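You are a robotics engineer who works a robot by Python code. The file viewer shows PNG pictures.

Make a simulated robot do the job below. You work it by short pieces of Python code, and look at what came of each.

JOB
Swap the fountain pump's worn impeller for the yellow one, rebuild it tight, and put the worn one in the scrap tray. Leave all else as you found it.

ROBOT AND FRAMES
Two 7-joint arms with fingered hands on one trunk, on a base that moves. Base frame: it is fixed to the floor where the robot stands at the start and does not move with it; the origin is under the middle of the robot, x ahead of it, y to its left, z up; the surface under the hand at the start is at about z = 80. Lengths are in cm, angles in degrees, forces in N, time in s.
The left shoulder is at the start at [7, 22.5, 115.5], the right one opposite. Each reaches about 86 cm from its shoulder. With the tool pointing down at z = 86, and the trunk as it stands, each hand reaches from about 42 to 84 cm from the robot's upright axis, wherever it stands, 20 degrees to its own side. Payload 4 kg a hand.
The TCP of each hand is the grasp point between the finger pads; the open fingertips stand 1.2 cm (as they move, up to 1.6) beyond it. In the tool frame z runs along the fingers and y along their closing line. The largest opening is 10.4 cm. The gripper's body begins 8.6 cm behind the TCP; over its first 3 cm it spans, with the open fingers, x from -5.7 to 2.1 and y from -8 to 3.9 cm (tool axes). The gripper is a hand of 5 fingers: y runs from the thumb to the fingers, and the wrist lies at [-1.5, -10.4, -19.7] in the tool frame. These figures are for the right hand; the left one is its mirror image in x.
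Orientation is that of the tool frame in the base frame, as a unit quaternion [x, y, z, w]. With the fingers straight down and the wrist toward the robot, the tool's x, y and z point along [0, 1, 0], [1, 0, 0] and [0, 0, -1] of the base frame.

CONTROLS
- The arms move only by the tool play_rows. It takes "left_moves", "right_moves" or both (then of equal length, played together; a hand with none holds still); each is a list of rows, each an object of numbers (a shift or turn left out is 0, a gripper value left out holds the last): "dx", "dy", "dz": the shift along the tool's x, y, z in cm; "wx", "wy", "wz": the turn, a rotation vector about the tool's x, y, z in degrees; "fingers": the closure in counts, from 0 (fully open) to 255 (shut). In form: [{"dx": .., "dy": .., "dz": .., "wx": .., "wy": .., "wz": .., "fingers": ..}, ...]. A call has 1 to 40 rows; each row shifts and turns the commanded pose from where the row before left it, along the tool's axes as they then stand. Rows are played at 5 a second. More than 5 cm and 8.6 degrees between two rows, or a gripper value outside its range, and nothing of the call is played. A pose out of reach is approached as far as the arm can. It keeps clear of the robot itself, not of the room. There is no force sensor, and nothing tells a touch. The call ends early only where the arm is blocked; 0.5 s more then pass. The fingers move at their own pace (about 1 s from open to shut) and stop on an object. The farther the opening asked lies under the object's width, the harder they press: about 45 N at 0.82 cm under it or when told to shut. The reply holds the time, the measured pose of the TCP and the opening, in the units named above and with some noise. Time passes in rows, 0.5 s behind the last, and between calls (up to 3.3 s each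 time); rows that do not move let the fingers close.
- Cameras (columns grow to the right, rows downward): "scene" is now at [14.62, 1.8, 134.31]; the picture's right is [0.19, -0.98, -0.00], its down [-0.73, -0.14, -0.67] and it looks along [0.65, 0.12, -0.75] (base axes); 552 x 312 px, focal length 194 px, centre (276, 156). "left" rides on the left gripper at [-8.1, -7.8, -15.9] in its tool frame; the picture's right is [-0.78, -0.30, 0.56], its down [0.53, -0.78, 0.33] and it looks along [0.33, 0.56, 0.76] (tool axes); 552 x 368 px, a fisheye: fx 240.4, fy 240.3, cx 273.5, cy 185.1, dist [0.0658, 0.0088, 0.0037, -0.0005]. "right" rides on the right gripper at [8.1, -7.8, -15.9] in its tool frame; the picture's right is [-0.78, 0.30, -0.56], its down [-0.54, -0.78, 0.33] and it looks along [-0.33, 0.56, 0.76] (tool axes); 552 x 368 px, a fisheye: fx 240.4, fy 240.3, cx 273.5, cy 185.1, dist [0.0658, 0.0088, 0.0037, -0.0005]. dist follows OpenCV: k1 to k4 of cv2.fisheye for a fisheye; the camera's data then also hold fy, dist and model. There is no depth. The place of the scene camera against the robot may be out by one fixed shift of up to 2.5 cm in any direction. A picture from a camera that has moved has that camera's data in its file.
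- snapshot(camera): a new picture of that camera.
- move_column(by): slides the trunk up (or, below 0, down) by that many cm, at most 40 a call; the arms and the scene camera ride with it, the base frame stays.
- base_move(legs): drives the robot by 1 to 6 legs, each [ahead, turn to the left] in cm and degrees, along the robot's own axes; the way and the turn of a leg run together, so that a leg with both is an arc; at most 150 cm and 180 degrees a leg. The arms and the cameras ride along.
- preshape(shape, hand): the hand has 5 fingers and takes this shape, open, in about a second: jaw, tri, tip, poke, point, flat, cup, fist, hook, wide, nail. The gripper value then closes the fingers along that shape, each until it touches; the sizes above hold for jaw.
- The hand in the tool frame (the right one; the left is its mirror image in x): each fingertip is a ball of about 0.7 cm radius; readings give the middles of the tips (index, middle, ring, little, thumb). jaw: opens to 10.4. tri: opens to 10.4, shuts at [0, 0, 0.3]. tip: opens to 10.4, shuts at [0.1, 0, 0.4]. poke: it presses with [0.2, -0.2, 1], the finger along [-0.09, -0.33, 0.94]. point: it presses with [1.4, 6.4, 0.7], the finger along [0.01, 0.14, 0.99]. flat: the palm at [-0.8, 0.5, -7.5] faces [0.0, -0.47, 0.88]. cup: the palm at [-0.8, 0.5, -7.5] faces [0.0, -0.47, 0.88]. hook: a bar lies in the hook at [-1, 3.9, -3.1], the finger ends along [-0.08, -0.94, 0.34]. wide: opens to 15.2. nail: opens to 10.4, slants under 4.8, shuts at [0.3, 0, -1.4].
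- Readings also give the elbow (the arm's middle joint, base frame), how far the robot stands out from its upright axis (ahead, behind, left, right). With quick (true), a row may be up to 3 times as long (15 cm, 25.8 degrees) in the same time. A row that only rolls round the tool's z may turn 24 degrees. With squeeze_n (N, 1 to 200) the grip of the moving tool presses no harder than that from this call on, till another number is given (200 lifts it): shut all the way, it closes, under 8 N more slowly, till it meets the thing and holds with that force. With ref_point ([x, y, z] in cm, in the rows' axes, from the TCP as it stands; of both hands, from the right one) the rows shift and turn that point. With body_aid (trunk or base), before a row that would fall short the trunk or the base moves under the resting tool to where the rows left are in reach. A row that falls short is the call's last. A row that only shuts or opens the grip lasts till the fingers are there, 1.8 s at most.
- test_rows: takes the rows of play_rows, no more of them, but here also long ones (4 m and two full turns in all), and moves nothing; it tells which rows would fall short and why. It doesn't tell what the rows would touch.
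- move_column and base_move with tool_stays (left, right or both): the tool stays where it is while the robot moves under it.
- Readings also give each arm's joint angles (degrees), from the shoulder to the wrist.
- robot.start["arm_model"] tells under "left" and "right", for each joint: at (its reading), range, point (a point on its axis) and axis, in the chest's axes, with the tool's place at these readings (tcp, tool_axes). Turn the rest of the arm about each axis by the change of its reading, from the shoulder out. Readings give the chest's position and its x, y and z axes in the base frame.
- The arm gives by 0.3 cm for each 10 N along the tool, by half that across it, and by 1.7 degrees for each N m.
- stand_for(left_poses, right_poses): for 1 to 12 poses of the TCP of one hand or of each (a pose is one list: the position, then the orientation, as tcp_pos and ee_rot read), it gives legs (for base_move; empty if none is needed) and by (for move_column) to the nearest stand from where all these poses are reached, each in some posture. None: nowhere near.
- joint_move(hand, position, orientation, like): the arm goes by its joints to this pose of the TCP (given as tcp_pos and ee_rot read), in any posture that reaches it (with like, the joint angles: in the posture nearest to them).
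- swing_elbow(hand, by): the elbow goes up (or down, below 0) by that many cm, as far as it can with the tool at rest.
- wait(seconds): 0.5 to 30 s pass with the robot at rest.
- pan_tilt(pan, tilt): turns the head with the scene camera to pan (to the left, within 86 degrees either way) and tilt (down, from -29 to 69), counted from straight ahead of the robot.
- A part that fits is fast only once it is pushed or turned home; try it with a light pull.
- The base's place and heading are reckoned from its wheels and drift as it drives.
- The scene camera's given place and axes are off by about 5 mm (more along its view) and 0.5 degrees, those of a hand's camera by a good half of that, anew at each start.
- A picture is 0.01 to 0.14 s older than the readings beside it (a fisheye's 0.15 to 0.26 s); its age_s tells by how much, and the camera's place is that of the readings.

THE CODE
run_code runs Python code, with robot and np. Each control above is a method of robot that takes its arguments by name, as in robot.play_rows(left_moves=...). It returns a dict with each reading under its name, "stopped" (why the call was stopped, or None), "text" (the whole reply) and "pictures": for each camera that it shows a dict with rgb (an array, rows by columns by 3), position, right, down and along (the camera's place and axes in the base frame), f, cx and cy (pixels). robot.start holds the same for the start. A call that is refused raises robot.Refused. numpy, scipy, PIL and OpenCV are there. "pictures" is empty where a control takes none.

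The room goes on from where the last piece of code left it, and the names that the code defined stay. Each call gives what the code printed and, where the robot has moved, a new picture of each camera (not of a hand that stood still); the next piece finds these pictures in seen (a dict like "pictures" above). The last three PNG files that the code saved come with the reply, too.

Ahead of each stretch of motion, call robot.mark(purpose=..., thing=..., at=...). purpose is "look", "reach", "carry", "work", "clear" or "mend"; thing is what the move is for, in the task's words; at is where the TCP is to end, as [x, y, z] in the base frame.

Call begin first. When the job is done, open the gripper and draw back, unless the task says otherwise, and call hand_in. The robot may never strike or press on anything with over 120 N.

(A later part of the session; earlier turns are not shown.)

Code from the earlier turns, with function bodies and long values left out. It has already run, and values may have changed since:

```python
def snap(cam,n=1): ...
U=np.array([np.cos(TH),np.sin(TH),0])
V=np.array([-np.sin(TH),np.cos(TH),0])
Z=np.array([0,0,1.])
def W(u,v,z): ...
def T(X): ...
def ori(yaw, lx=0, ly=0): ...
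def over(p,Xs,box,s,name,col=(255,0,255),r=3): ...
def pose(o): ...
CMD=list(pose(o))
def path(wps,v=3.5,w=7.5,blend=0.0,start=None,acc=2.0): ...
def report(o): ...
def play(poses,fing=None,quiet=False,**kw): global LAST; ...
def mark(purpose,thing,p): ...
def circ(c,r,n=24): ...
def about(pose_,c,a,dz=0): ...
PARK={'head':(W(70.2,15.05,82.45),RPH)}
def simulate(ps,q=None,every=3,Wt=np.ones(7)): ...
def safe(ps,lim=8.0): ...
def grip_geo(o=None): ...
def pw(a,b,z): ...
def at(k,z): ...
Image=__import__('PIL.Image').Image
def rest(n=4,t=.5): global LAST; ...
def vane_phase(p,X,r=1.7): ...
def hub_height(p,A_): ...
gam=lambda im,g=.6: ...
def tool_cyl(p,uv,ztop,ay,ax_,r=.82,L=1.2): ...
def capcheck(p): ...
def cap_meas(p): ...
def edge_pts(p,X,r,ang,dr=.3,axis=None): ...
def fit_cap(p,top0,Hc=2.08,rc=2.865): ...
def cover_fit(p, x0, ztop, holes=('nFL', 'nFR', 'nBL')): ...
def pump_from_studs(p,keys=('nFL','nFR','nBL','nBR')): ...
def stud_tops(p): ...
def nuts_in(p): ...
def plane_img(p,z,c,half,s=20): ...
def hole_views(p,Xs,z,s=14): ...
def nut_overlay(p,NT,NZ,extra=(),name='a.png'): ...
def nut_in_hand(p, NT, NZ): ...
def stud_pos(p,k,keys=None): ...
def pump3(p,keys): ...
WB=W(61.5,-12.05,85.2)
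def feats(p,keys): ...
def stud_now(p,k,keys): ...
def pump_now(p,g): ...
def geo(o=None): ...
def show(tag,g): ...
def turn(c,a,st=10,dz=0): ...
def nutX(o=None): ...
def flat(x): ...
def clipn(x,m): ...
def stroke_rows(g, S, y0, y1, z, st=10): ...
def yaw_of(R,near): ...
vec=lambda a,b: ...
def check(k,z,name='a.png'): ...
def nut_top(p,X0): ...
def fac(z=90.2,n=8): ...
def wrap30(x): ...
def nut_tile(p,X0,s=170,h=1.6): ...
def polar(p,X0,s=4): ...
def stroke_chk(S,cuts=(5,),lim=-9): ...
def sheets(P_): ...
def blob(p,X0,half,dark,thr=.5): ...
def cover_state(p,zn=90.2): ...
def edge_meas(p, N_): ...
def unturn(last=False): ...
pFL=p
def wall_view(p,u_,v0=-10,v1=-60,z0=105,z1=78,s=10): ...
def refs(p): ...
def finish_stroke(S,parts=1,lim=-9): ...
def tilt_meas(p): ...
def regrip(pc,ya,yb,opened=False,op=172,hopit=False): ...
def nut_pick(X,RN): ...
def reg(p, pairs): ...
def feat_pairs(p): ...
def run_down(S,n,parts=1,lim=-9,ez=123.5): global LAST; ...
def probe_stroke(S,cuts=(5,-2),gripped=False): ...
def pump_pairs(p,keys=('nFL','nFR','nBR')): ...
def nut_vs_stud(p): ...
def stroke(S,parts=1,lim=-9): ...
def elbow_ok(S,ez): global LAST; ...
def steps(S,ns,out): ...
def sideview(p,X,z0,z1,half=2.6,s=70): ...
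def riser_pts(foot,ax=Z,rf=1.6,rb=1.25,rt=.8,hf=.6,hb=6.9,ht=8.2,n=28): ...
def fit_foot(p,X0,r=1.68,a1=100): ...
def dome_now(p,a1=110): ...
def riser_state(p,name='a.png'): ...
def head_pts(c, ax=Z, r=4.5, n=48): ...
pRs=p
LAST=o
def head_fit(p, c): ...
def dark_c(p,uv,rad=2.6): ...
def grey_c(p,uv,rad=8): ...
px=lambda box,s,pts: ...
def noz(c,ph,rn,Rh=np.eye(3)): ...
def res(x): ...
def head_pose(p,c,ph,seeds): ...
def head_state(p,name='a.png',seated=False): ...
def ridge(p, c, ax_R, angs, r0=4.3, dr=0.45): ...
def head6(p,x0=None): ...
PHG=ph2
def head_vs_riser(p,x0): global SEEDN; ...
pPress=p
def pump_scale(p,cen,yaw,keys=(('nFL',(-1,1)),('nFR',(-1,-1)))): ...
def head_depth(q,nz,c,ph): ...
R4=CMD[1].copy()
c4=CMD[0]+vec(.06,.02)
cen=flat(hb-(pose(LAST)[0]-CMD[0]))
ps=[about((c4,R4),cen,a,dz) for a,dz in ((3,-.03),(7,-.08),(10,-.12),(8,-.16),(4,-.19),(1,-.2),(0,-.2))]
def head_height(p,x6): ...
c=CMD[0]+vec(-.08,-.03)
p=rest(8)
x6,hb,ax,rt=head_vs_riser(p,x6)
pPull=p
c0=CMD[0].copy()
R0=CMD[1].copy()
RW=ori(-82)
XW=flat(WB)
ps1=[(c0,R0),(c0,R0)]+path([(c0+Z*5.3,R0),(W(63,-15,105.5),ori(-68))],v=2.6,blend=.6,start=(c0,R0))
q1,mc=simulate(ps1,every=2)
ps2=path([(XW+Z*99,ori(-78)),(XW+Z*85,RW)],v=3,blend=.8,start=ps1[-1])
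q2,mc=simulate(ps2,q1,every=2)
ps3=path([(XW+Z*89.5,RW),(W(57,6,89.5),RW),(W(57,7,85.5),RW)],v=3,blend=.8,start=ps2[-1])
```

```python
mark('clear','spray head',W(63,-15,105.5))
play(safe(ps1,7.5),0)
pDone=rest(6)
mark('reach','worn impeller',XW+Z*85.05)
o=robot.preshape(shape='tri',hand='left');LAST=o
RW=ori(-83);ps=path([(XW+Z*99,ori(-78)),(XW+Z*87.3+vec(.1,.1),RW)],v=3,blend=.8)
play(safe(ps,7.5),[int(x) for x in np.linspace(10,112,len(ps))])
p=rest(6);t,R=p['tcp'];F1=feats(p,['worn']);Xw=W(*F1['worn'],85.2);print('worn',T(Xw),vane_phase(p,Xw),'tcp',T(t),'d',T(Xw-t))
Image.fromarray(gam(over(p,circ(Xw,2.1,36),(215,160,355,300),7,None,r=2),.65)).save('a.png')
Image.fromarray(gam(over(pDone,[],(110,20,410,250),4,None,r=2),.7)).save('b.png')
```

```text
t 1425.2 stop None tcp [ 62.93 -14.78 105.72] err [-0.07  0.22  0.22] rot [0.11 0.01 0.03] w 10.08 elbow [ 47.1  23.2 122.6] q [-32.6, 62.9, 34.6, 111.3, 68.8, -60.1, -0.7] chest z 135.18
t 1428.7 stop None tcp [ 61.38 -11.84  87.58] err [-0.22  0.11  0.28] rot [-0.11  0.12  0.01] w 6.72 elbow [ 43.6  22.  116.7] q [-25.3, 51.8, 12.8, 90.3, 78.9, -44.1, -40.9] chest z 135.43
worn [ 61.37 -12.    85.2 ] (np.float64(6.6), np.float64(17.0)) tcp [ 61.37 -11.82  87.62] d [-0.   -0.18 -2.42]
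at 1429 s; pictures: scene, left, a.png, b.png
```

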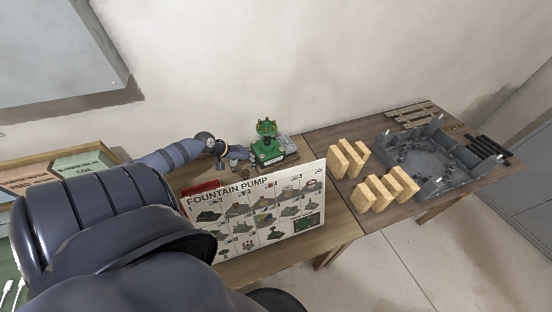

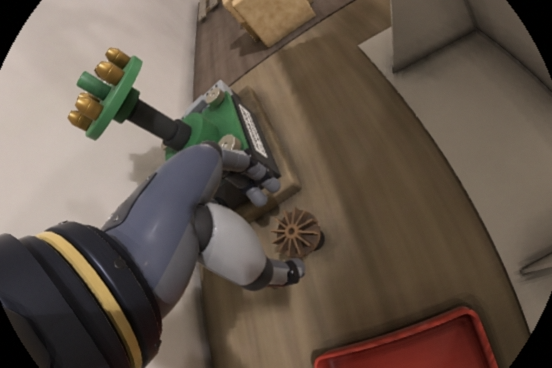

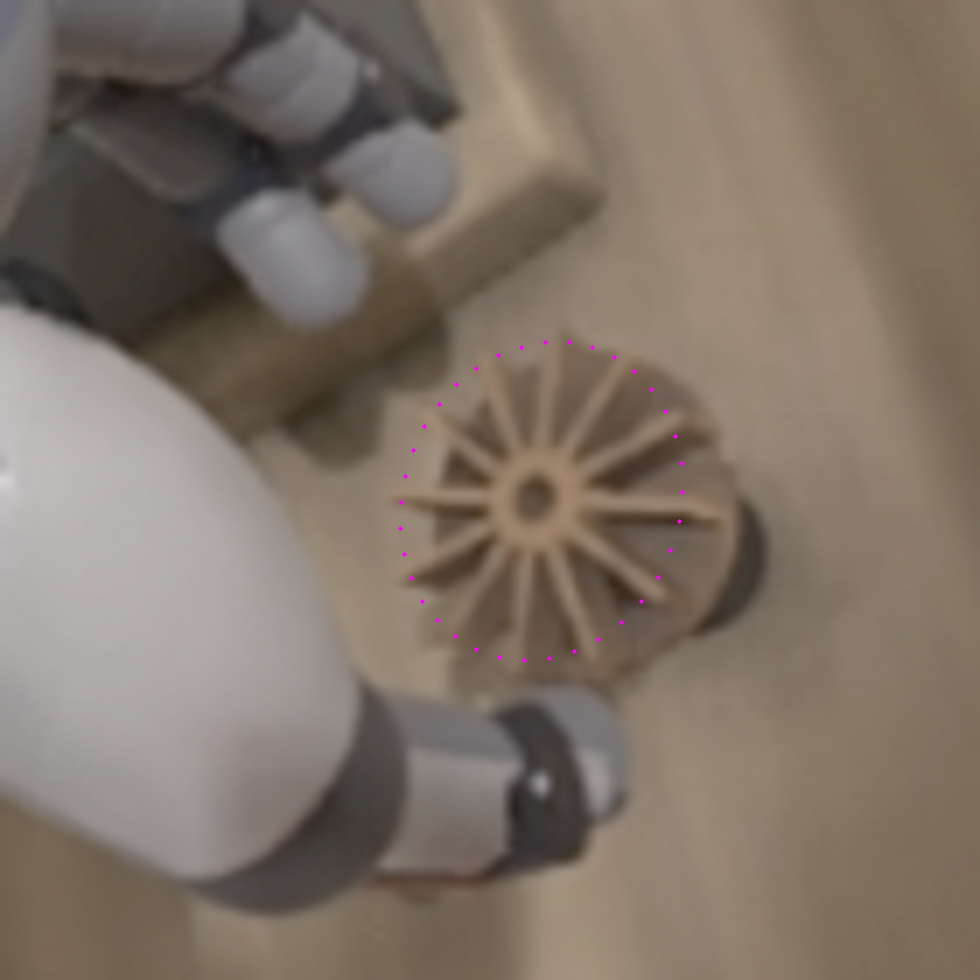

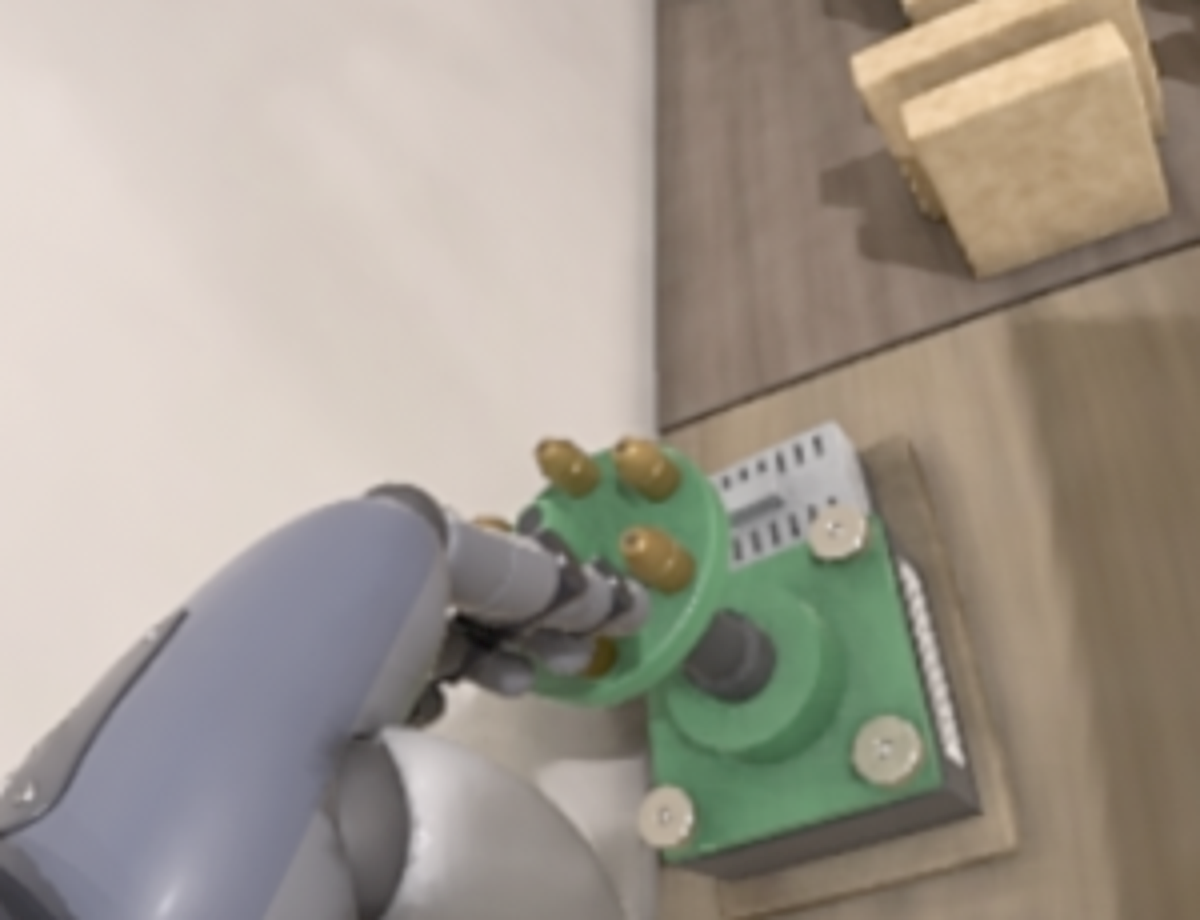

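```python
from PIL import Image
a=robot.snapshot(camera='left')['pictures']['left']
b=robot.snapshot(camera='scene')['pictures']['scene']
Image.fromarray(a['rgb']).resize((1104,736),Image.LANCZOS).save('a_left.png')
Image.fromarray(b['rgb']).resize((1380,780),Image.LANCZOS).save('a_scene.png')
report(LAST); grip_geo()
```

```text
t 1429.3 stop None tcp [ 61.37 -11.82  87.62] err [-0.23  0.13  0.32] rot [-0.11  0.12  0.01] w 5.61 elbow [ 43.3  22.2 116.5] q [-25.4, 51.8, 12.8, 90.5, 78.8, -44.1, -40.9] chest z 135.43
  tips [[-0.77, 4.0, 0.43], [0.85, 3.46, 0.28], [0.02, -3.21, 0.28]] centre [-1.1   0.32] R 3.7 windup -0.0
at 1429 s; pictures: a_left.png, a_scene.png
```

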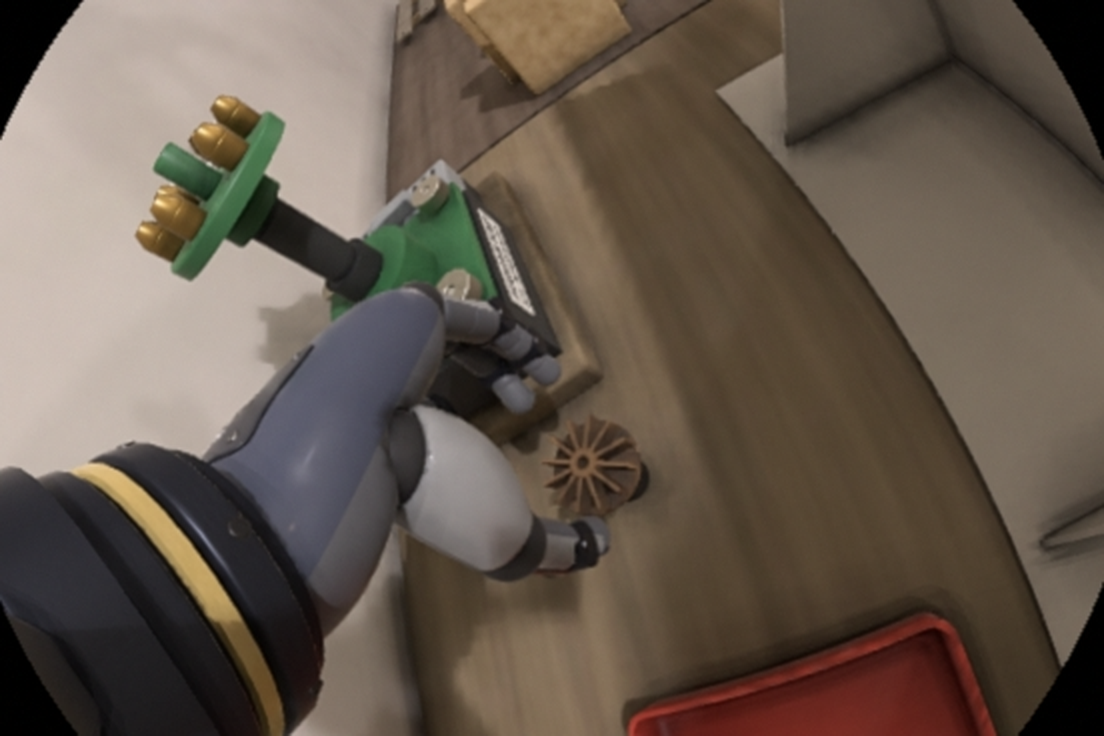

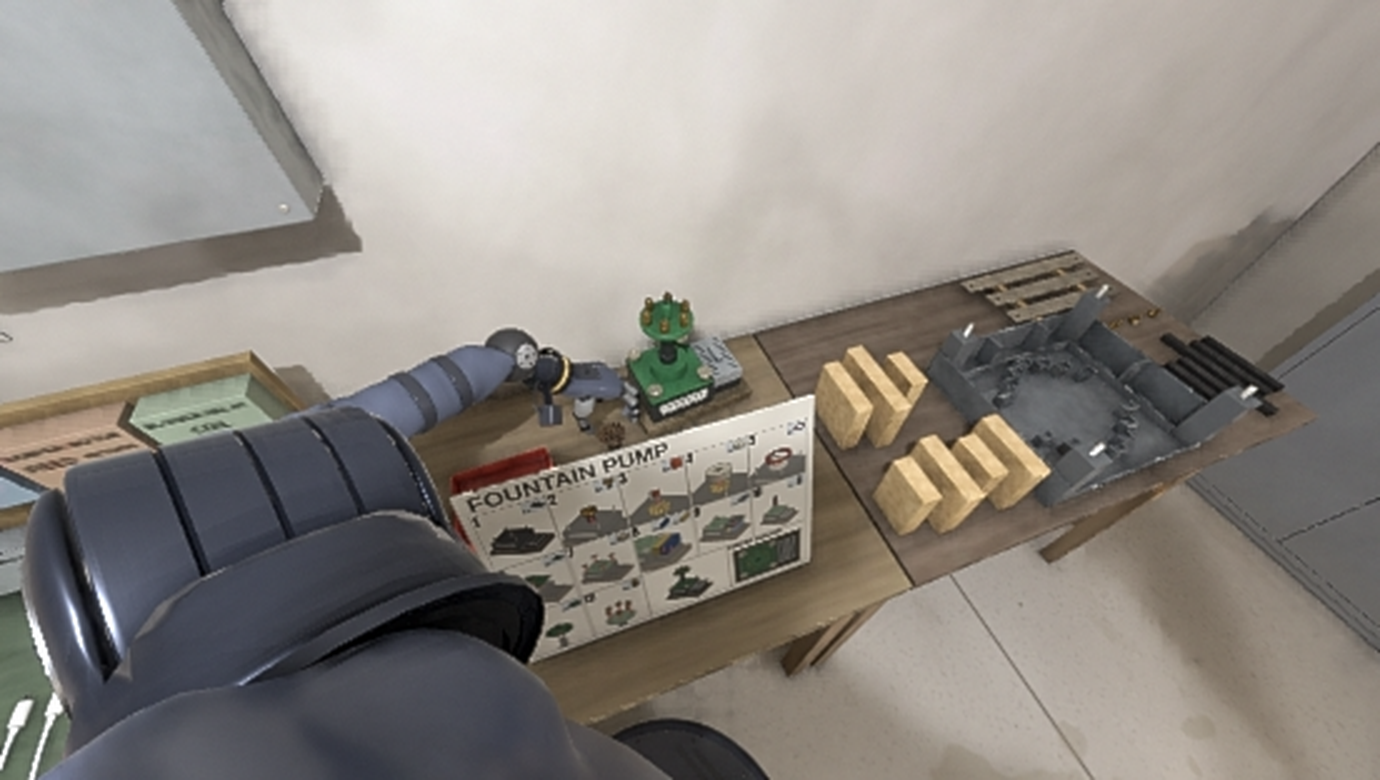

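```python
c=T(CMD[0]);print(c)
tg=W(c[0],c[1]-0.18,84.8)
mark('reach','worn impeller',tg)
ps=safe(path([(tg,RW)],v=1.2),7.5)
o=play(ps,112)
o=play([(tg,RW)],255,squeeze_n=6)
grip_geo()
p=rest(3)
Image.fromarray(p['rgb']).crop((200,150,400,330)).resize((1000,900),Image.LANCZOS).save('a_left.png')
grip_geo()
```

```text
[ 61.6  -11.95  87.3 ]
t 1430.6 stop None tcp [ 61.55 -12.09  84.92] err [-0.05  0.04  0.12] rot [-0.22  0.13  0.01] w 5.88 elbow [ 42.8  20.8 115.1] q [-21.5, 49.5, 9.2, 85.6, 79.0, -42.8, -44.7] chest z 135.43
t 1432.1 stop None tcp [ 61.55 -12.08  84.91] err [-0.05  0.05  0.11] rot [-0.11  0.12  0.01] w 3.89 elbow [ 43.   20.9 115.2] q [-21.6, 49.6, 9.2, 85.7, 78.9, -42.8, -44.6] chest z 135.43
  tips [[-0.86, 2.61, 0.41], [0.93, 2.56, 0.43], [-0.04, -2.84, 0.35]] centre [-0.04 -0.05] R 2.79 windup -1.0
  tips [[-0.95, 2.43, 0.36], [0.93, 2.56, 0.43], [-0.04, -2.84, 0.35]] centre [ 0.17 -0.09] R 2.76 windup -0.0
at 1433 s; pictures: scene, left, a_left.png
```

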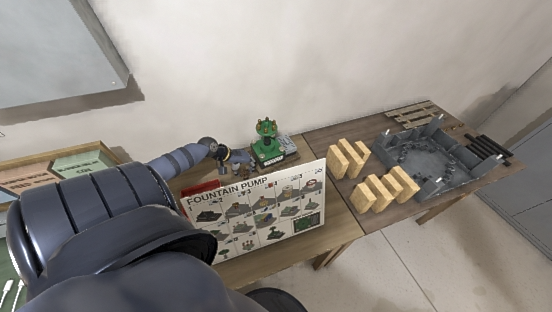

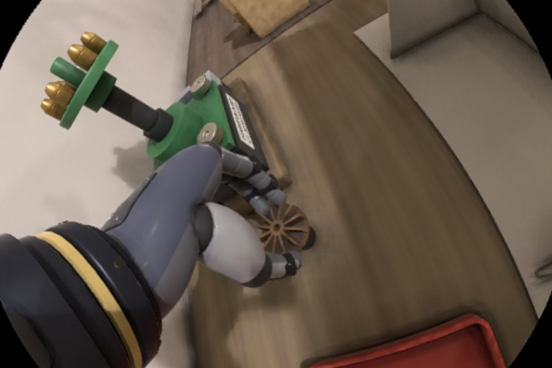

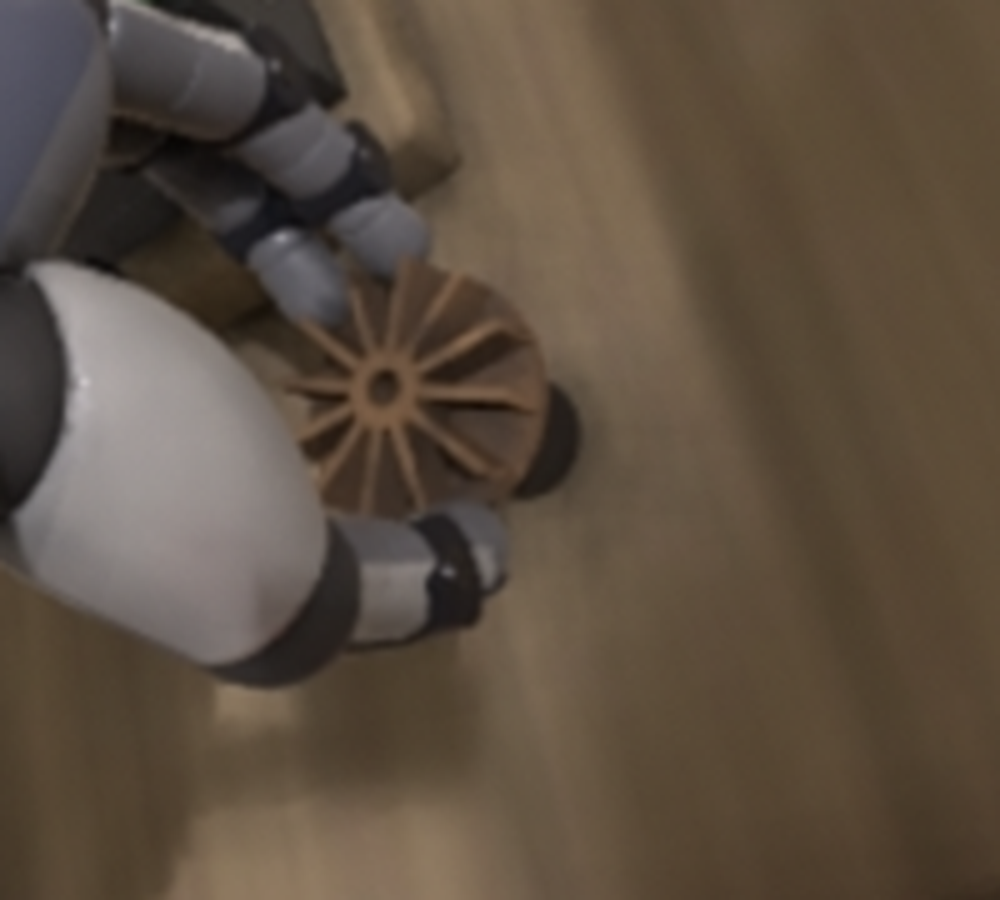

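```python
c=T(CMD[0])
tg=W(57,7,86.3)
mark('carry','worn impeller',W(57,7,85.4))
ps=safe(path([(W(c[0],c[1]+0.2,89.5),RW),(W(57.3,5.0,89.5),RW),(tg,RW)],v=2.2,blend=0.9),7.5)
for q_ in ps: print(T(q_[0]).round(1))
o=play(ps,255)
grip_geo()
p=rest(3)
Image.fromarray(p['rgb']).resize((1104,736),Image.LANCZOS).save('a_left.png')
```

```text
[ 61.6 -12.1  85.9]
[ 61.6 -11.9  88. ]
[ 61.4 -11.   89.2]
[60.9 -9.2 89.5]
[60.4 -7.1 89.5]
[59.8 -5.  89.5]
[59.3 -2.9 89.5]
[58.8 -0.8 89.5]
[58.2  1.3 89.5]
[57.7  3.4 89.5]
[57.3  5.1 88.8]
[57.1  6.4 87.2]
[57.   7.  86.3]
t 1435.5 stop None tcp [56.81  7.02 86.5 ] err [-0.19  0.02  0.2 ] rot [-0.22  0.13  0.01] w 3.86 elbow [ 30.8  30.5 116.5] q [-49.8, 32.1, 42.3, 93.4, 90.7, -55.1, -71.6] chest z 135.22
  tips [[-0.95, 2.43, 0.36], [0.93, 2.56, 0.43], [-0.06, -2.88, 0.26]] centre [ 0.17 -0.11] R 2.78 windup -1.0
at 1436 s; pictures: scene, left, a_left.png
```

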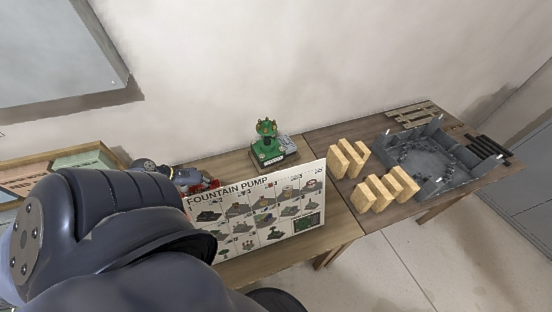

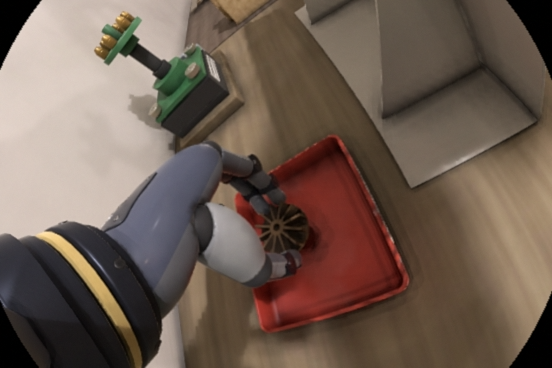

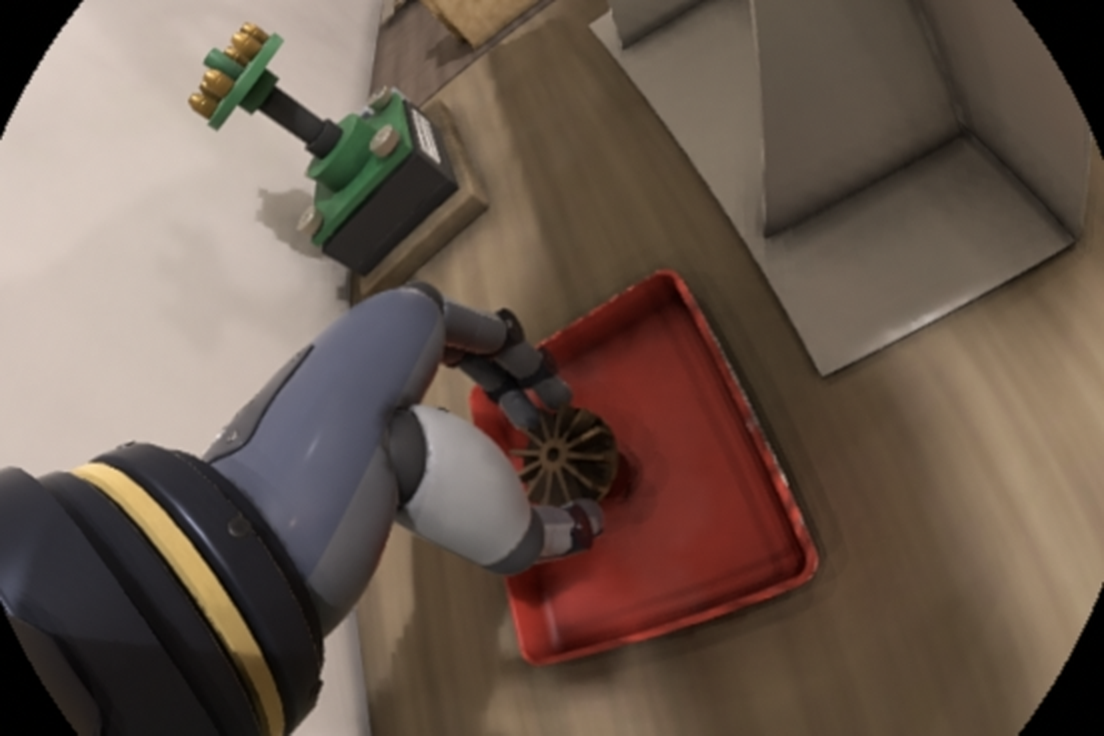

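```python
tg=W(57,7,84.95)
ps=safe(path([(tg,RW)],v=0.7),7.5)
o=play(ps+[(tg,RW)],255)
grip_geo()
mark('clear','worn impeller',W(57,12,102))
o=play([(tg,RW)],112)
grip_geo()
for end,yw in [((57,12,102),-83),((57,14,102),-65),((55,18,104),-55)]:
    ps=path([(W(57,7,91),RW),(W(*end),ori(yw))],v=3,blend=0.9)
    print(end,yw); q,mc=simulate(ps,every=3); print(mc)
```

```text
t 1437.0 stop None tcp [56.94  6.99 85.34] err [-0.06 -0.01  0.39] rot [-0.23  0.01  0.01] w 3.86 elbow [ 30.7  29.6 116. ] q [-48.2, 32.0, 40.8, 91.3, 90.4, -54.5, -72.9] chest z 135.19
  tips [[-0.95, 2.43, 0.36], [0.86, 2.58, 0.27], [-0.04, -2.91, 0.35]] centre [ 0.17 -0.13] R 2.79 windup 0.0
t 1438.5 stop None tcp [56.93  7.01 84.98] err [-0.07  0.01  0.03] rot [-0.11  0.12  0.01] w 5.93 elbow [ 30.7  29.8 115.9] q [-48.0, 32.0, 40.6, 91.0, 90.4, -54.4, -73.0] chest z 135.26
  tips [[-0.91, 3.6, 0.4], [0.84, 3.56, 0.42], [0.05, -3.82, 0.34]] centre [-0.12 -0.07] R 3.75 windup 1.0
(57, 12, 102) -83
[57.   7.  86.2] e 0.0 clr 15.7 elbow [ 31.  30. 116.] [-50.  32.  42.  93.  90. -55. -71.]
[57.   8.2 93.7] e 0.0 clr 18.3 elbow [ 30.  33. 120.] [-58.  33.  53. 103.  93. -60. -65.]
[ 57.   11.5 100.8] e 0.0 clr 23.2 elbow [ 29.  34. 123.] [-66.  32.  66. 107. 100. -67. -64.]
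[ 57.  12. 102.] e 0.02 clr 24.0 elbow [ 29.  34. 124.] [-66.  31.  68. 108. 101. -69. -64.]
15.709999146878802
(57, 14, 102) -65
[57.   7.  86.3] e 0.0 clr 15.7 elbow [ 31.  30. 117.] [-50.  32.  42.  93.  90. -55. -71.]
[57.   8.9 93.9] e 0.0 clr 18.3 elbow [ 29.  33. 120.] [-59.  31.  54. 104.  92. -58. -61.]
[ 57.   13.3 100.8] e 0.02 clr 23.0 elbow [ 25.  35. 123.] [-66.  26.  67. 111.  93. -61. -50.]
[ 57.  14. 102.] e 0.02 clr 23.8 elbow [ 25.  35. 123.] [-66.  24.  70. 112.  93. -63. -49.]
15.720221235656172
(55, 18, 104) -55
[57.   7.  86.4] e 0.0 clr 15.7 elbow [ 31.  30. 117.] [-50.  32.  42.  93.  90. -55. -71.]
[56.5  9.6 94.1] e 0.0 clr 18.5 elbow [ 28.  33. 120.] [-60.  30.  54. 105.  92. -57. -60.]
[ 55.5  15.2 100.7] e 0.02 clr 23.2 elbow [ 22.  34. 122.] [-66.  20.  69. 113.  92. -61. -49.]
[ 55.  18. 104.] e 0.02 clr 25.9 elbow [ 20.  34. 122.] [-66.  16.  77. 115.  91. -66. -43.]
15.732179494669492
at 1438 s; pictures: scene, left
```

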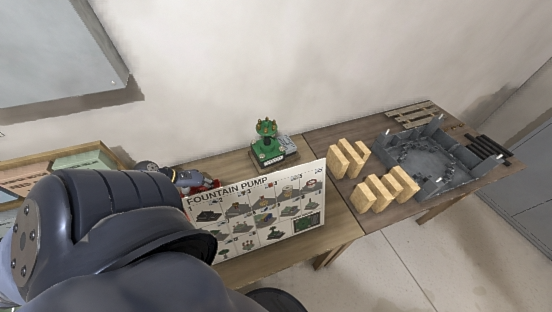

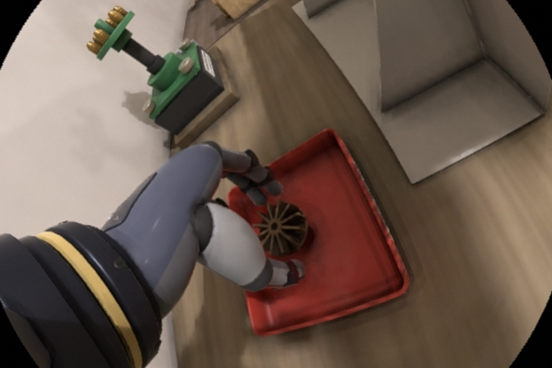

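```python
mark('clear','worn impeller',W(57,12,102))
ps=safe(path([(W(57,7,91),RW),(W(57,12,102),RW)],v=3,blend=0.9),7.5)
f=[112]+[int(x) for x in np.linspace(90,0,len(ps)-1)]
o=play(ps,f)
p=rest(4)
Image.fromarray(p['rgb']).resize((1380,920),Image.LANCZOS).save('a_left.png')
s=snap('scene',4)
Image.fromarray(s['rgb']).resize((1656,936),Image.LANCZOS).save('a_scene.png')
Image.fromarray(s['rgb']).crop((230,105,320,185)).resize((1080,960),Image.LANCZOS).save('a_zoom.png')
```

```text
t 1440.5 stop None tcp [ 56.75  12.12 102.19] err [-0.25  0.12  0.19] rot [-0.23  0.01  0.01] w 10.36 elbow [ 27.3  30.8 116.3] q [-49.9, 25.8, 72.7, 108.0, 89.7, -85.5, -62.2] chest z 135.28
at 1441 s; pictures: scene, left, a_left.png, a_scene.png, a_zoom.png
```

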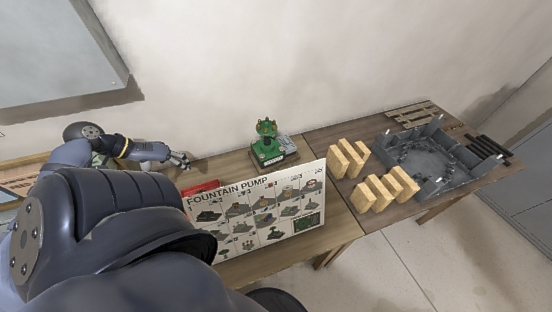

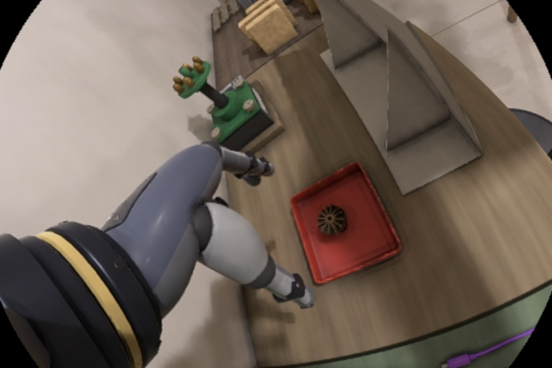

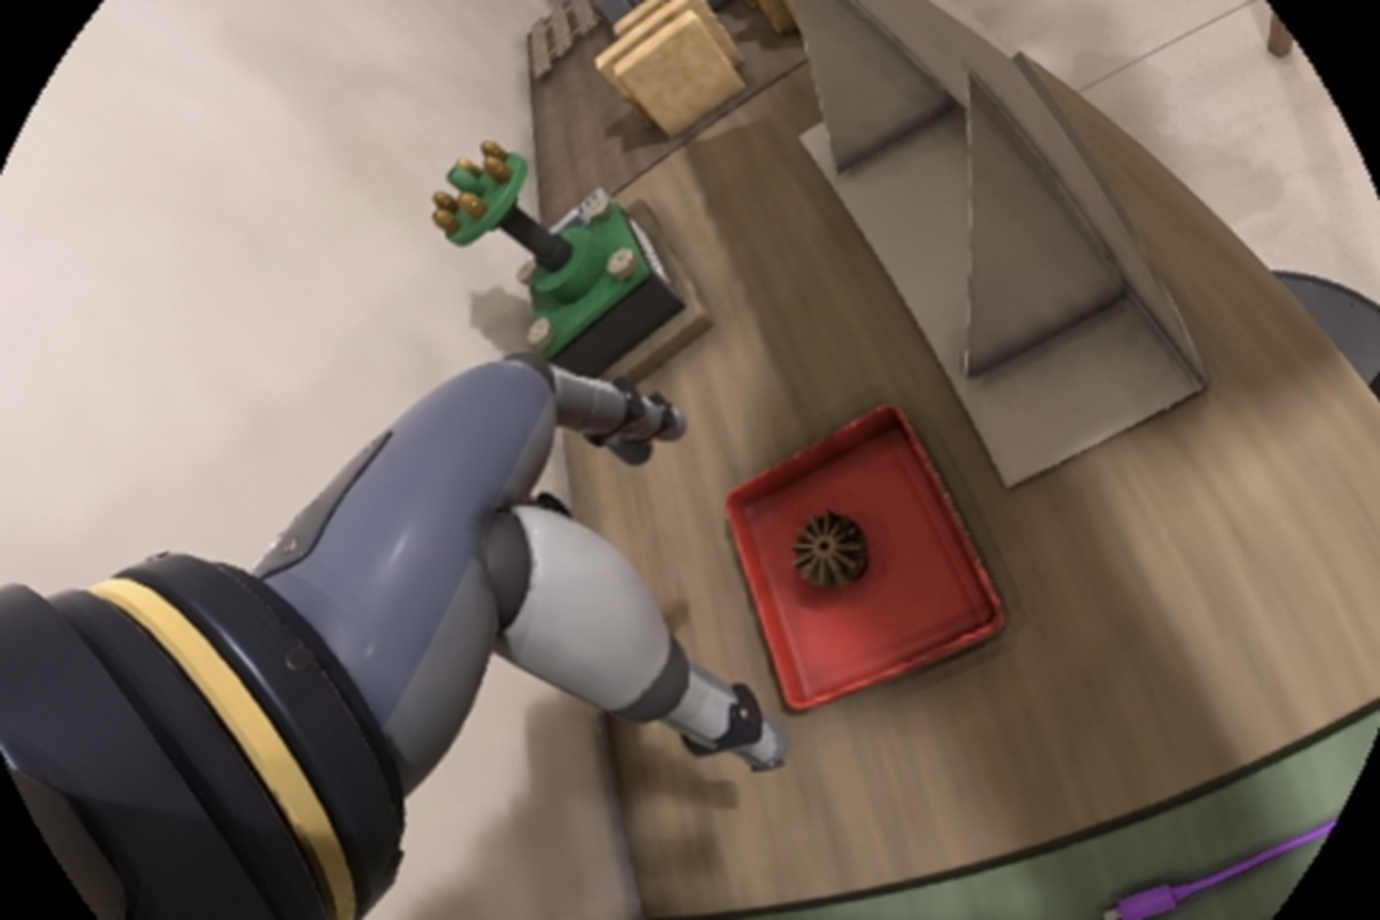

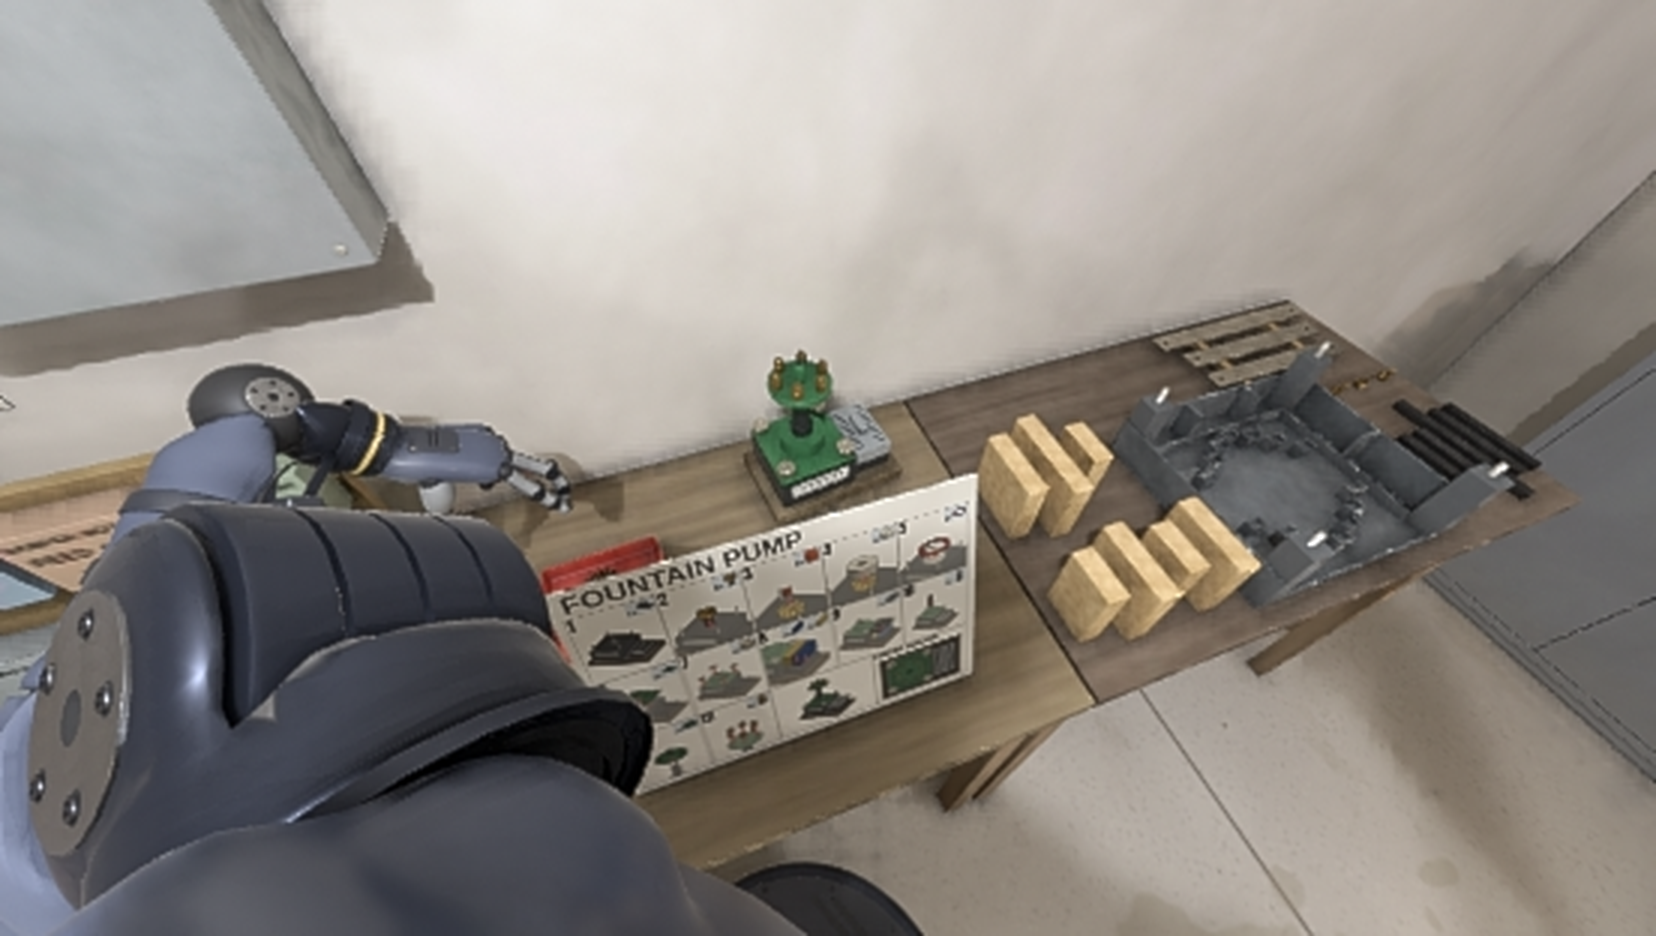

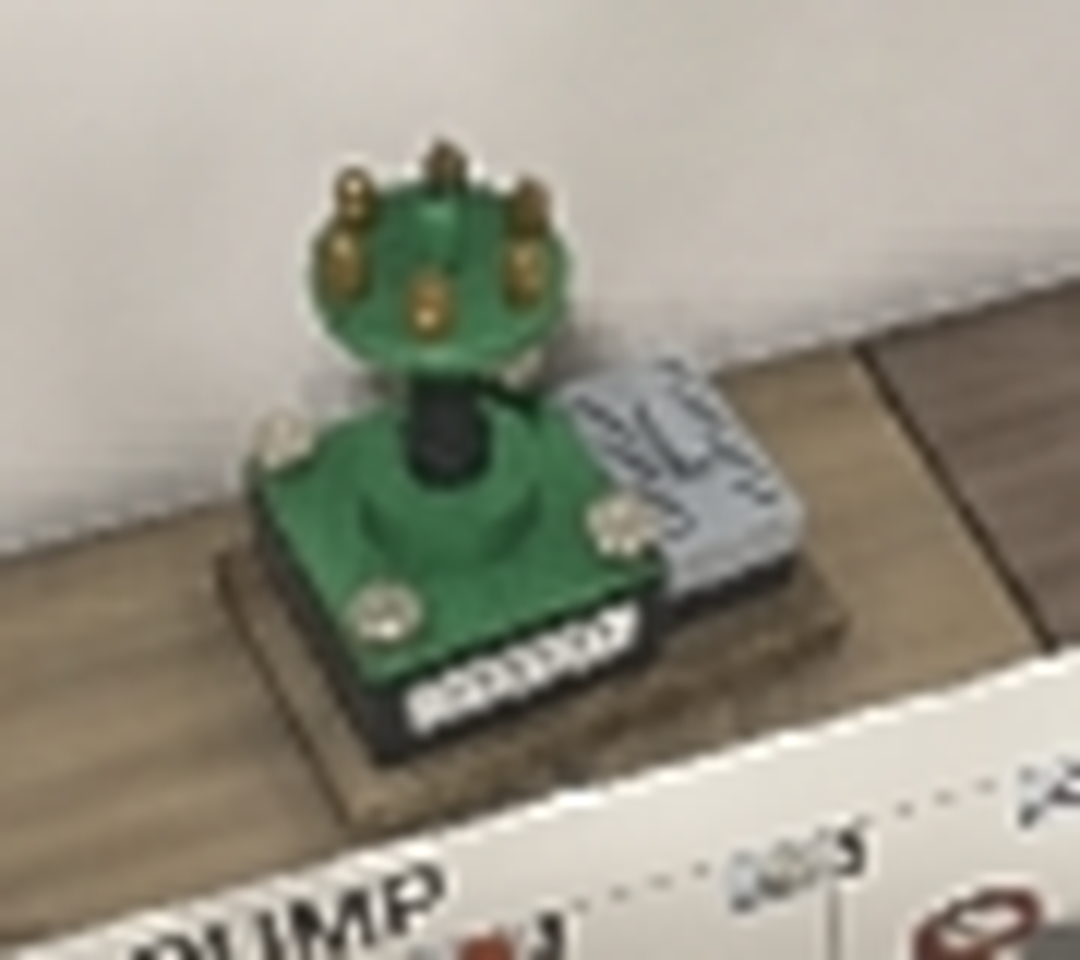

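```python
s0=robot.start['pictures']['scene']
Image.fromarray(s0['rgb']).resize((1656,936),Image.LANCZOS).save('a_start.png')
Image.fromarray(p['rgb']).crop((160,40,300,160)).resize((1120,960),Image.LANCZOS).save('a_zoom.png')
print(s0['position'],s['position'],LAST['robot x, y, heading'],LAST['right_gripper_width'],LAST['right_tcp_pos'])
```

```text
[ 14.62   1.8  134.31] [ 12.75  -4.7  153.85] [-0.13, -0.19, -49.1] 10.37 [15.66, -58.98, 124.31]
at 1441 s; pictures: a_start.png, a_zoom.png
```

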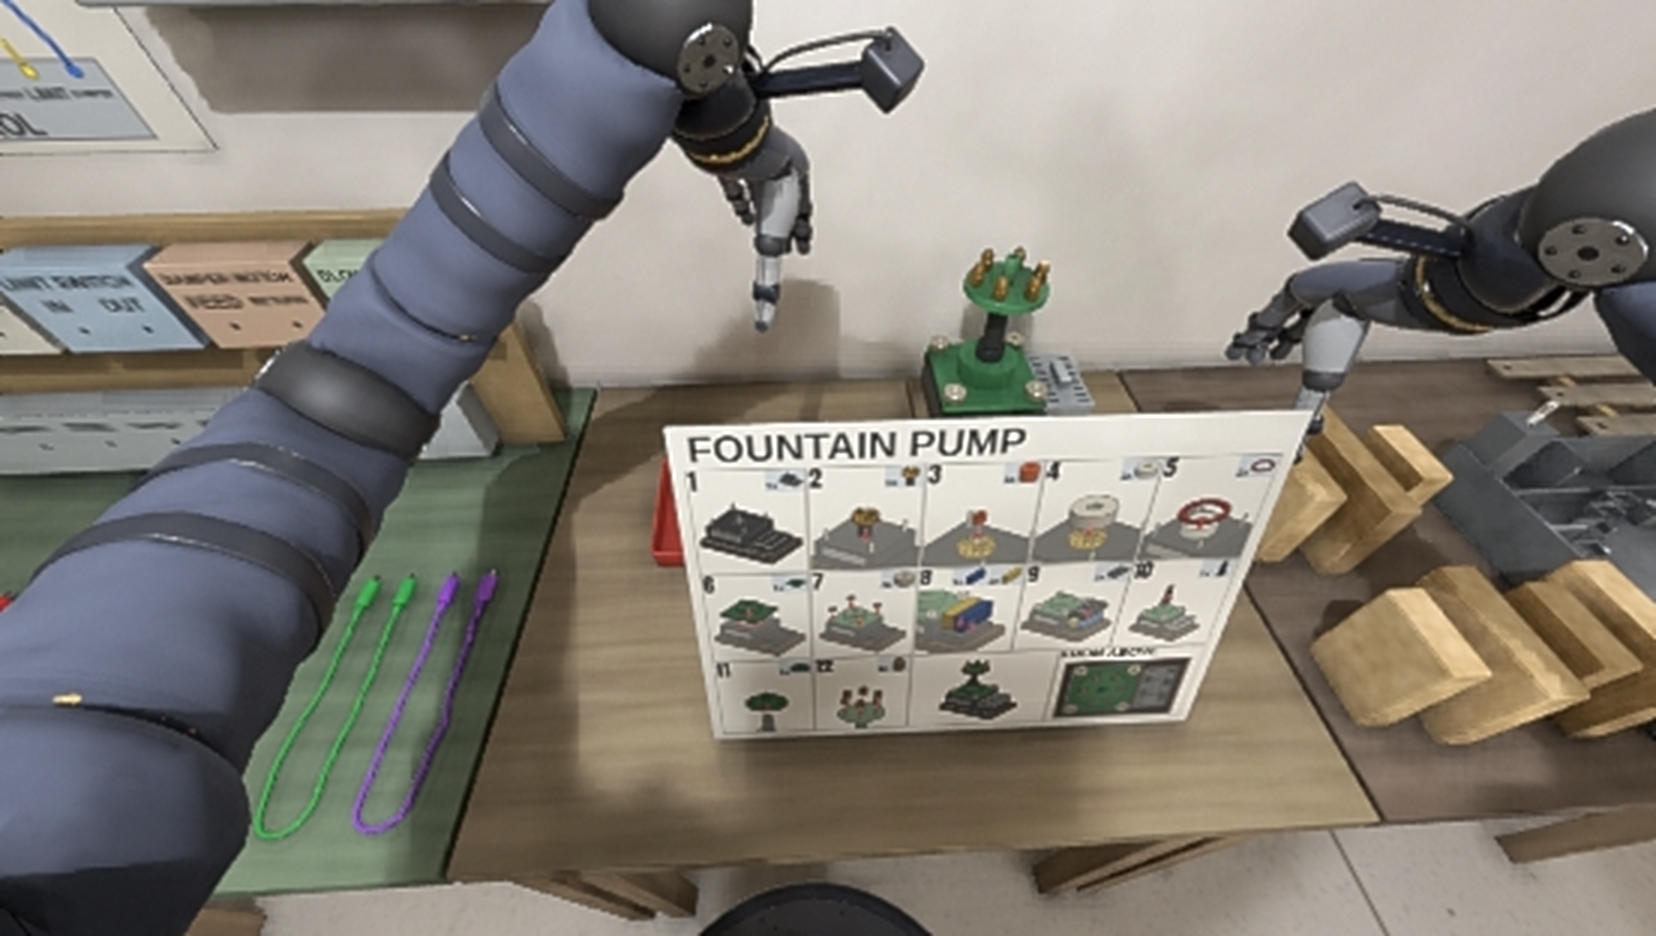

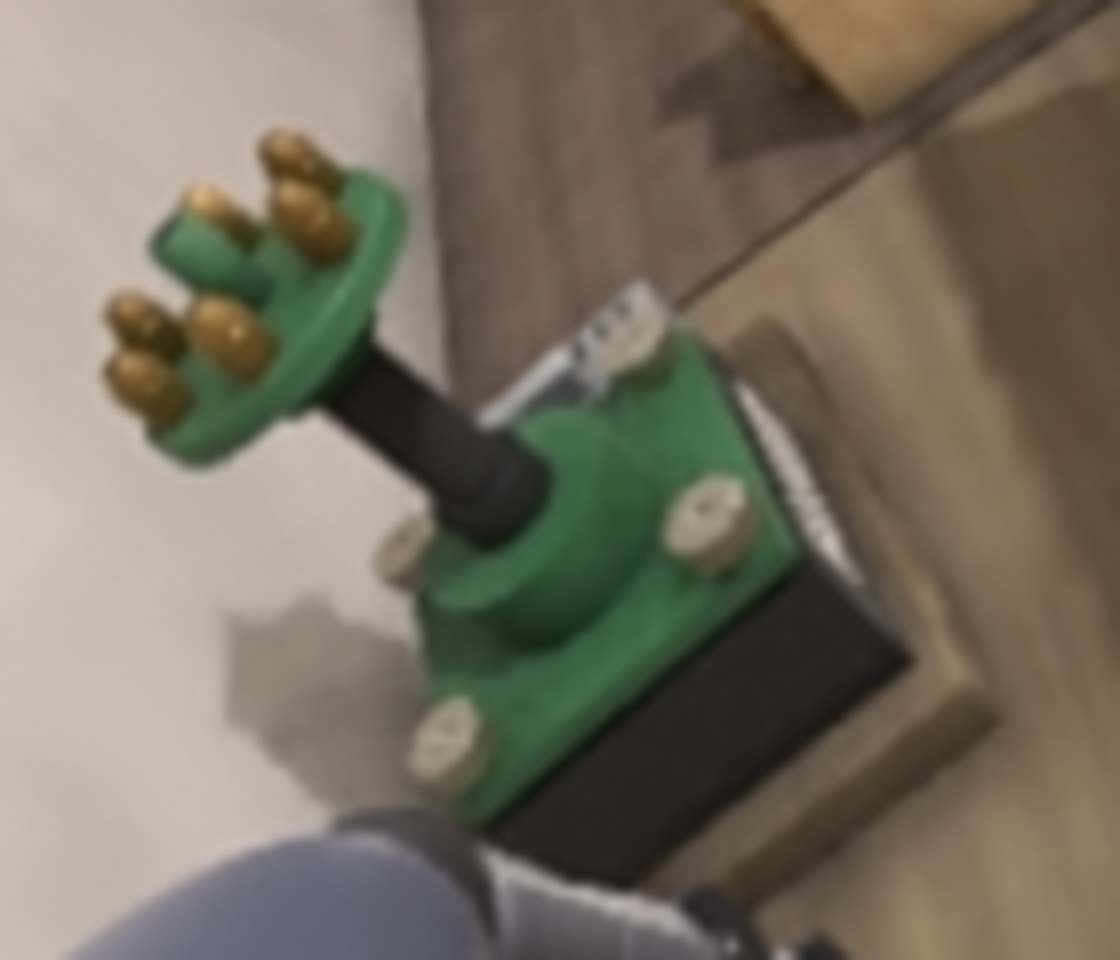

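Request:
hand_in()

```text
Handed in.
```

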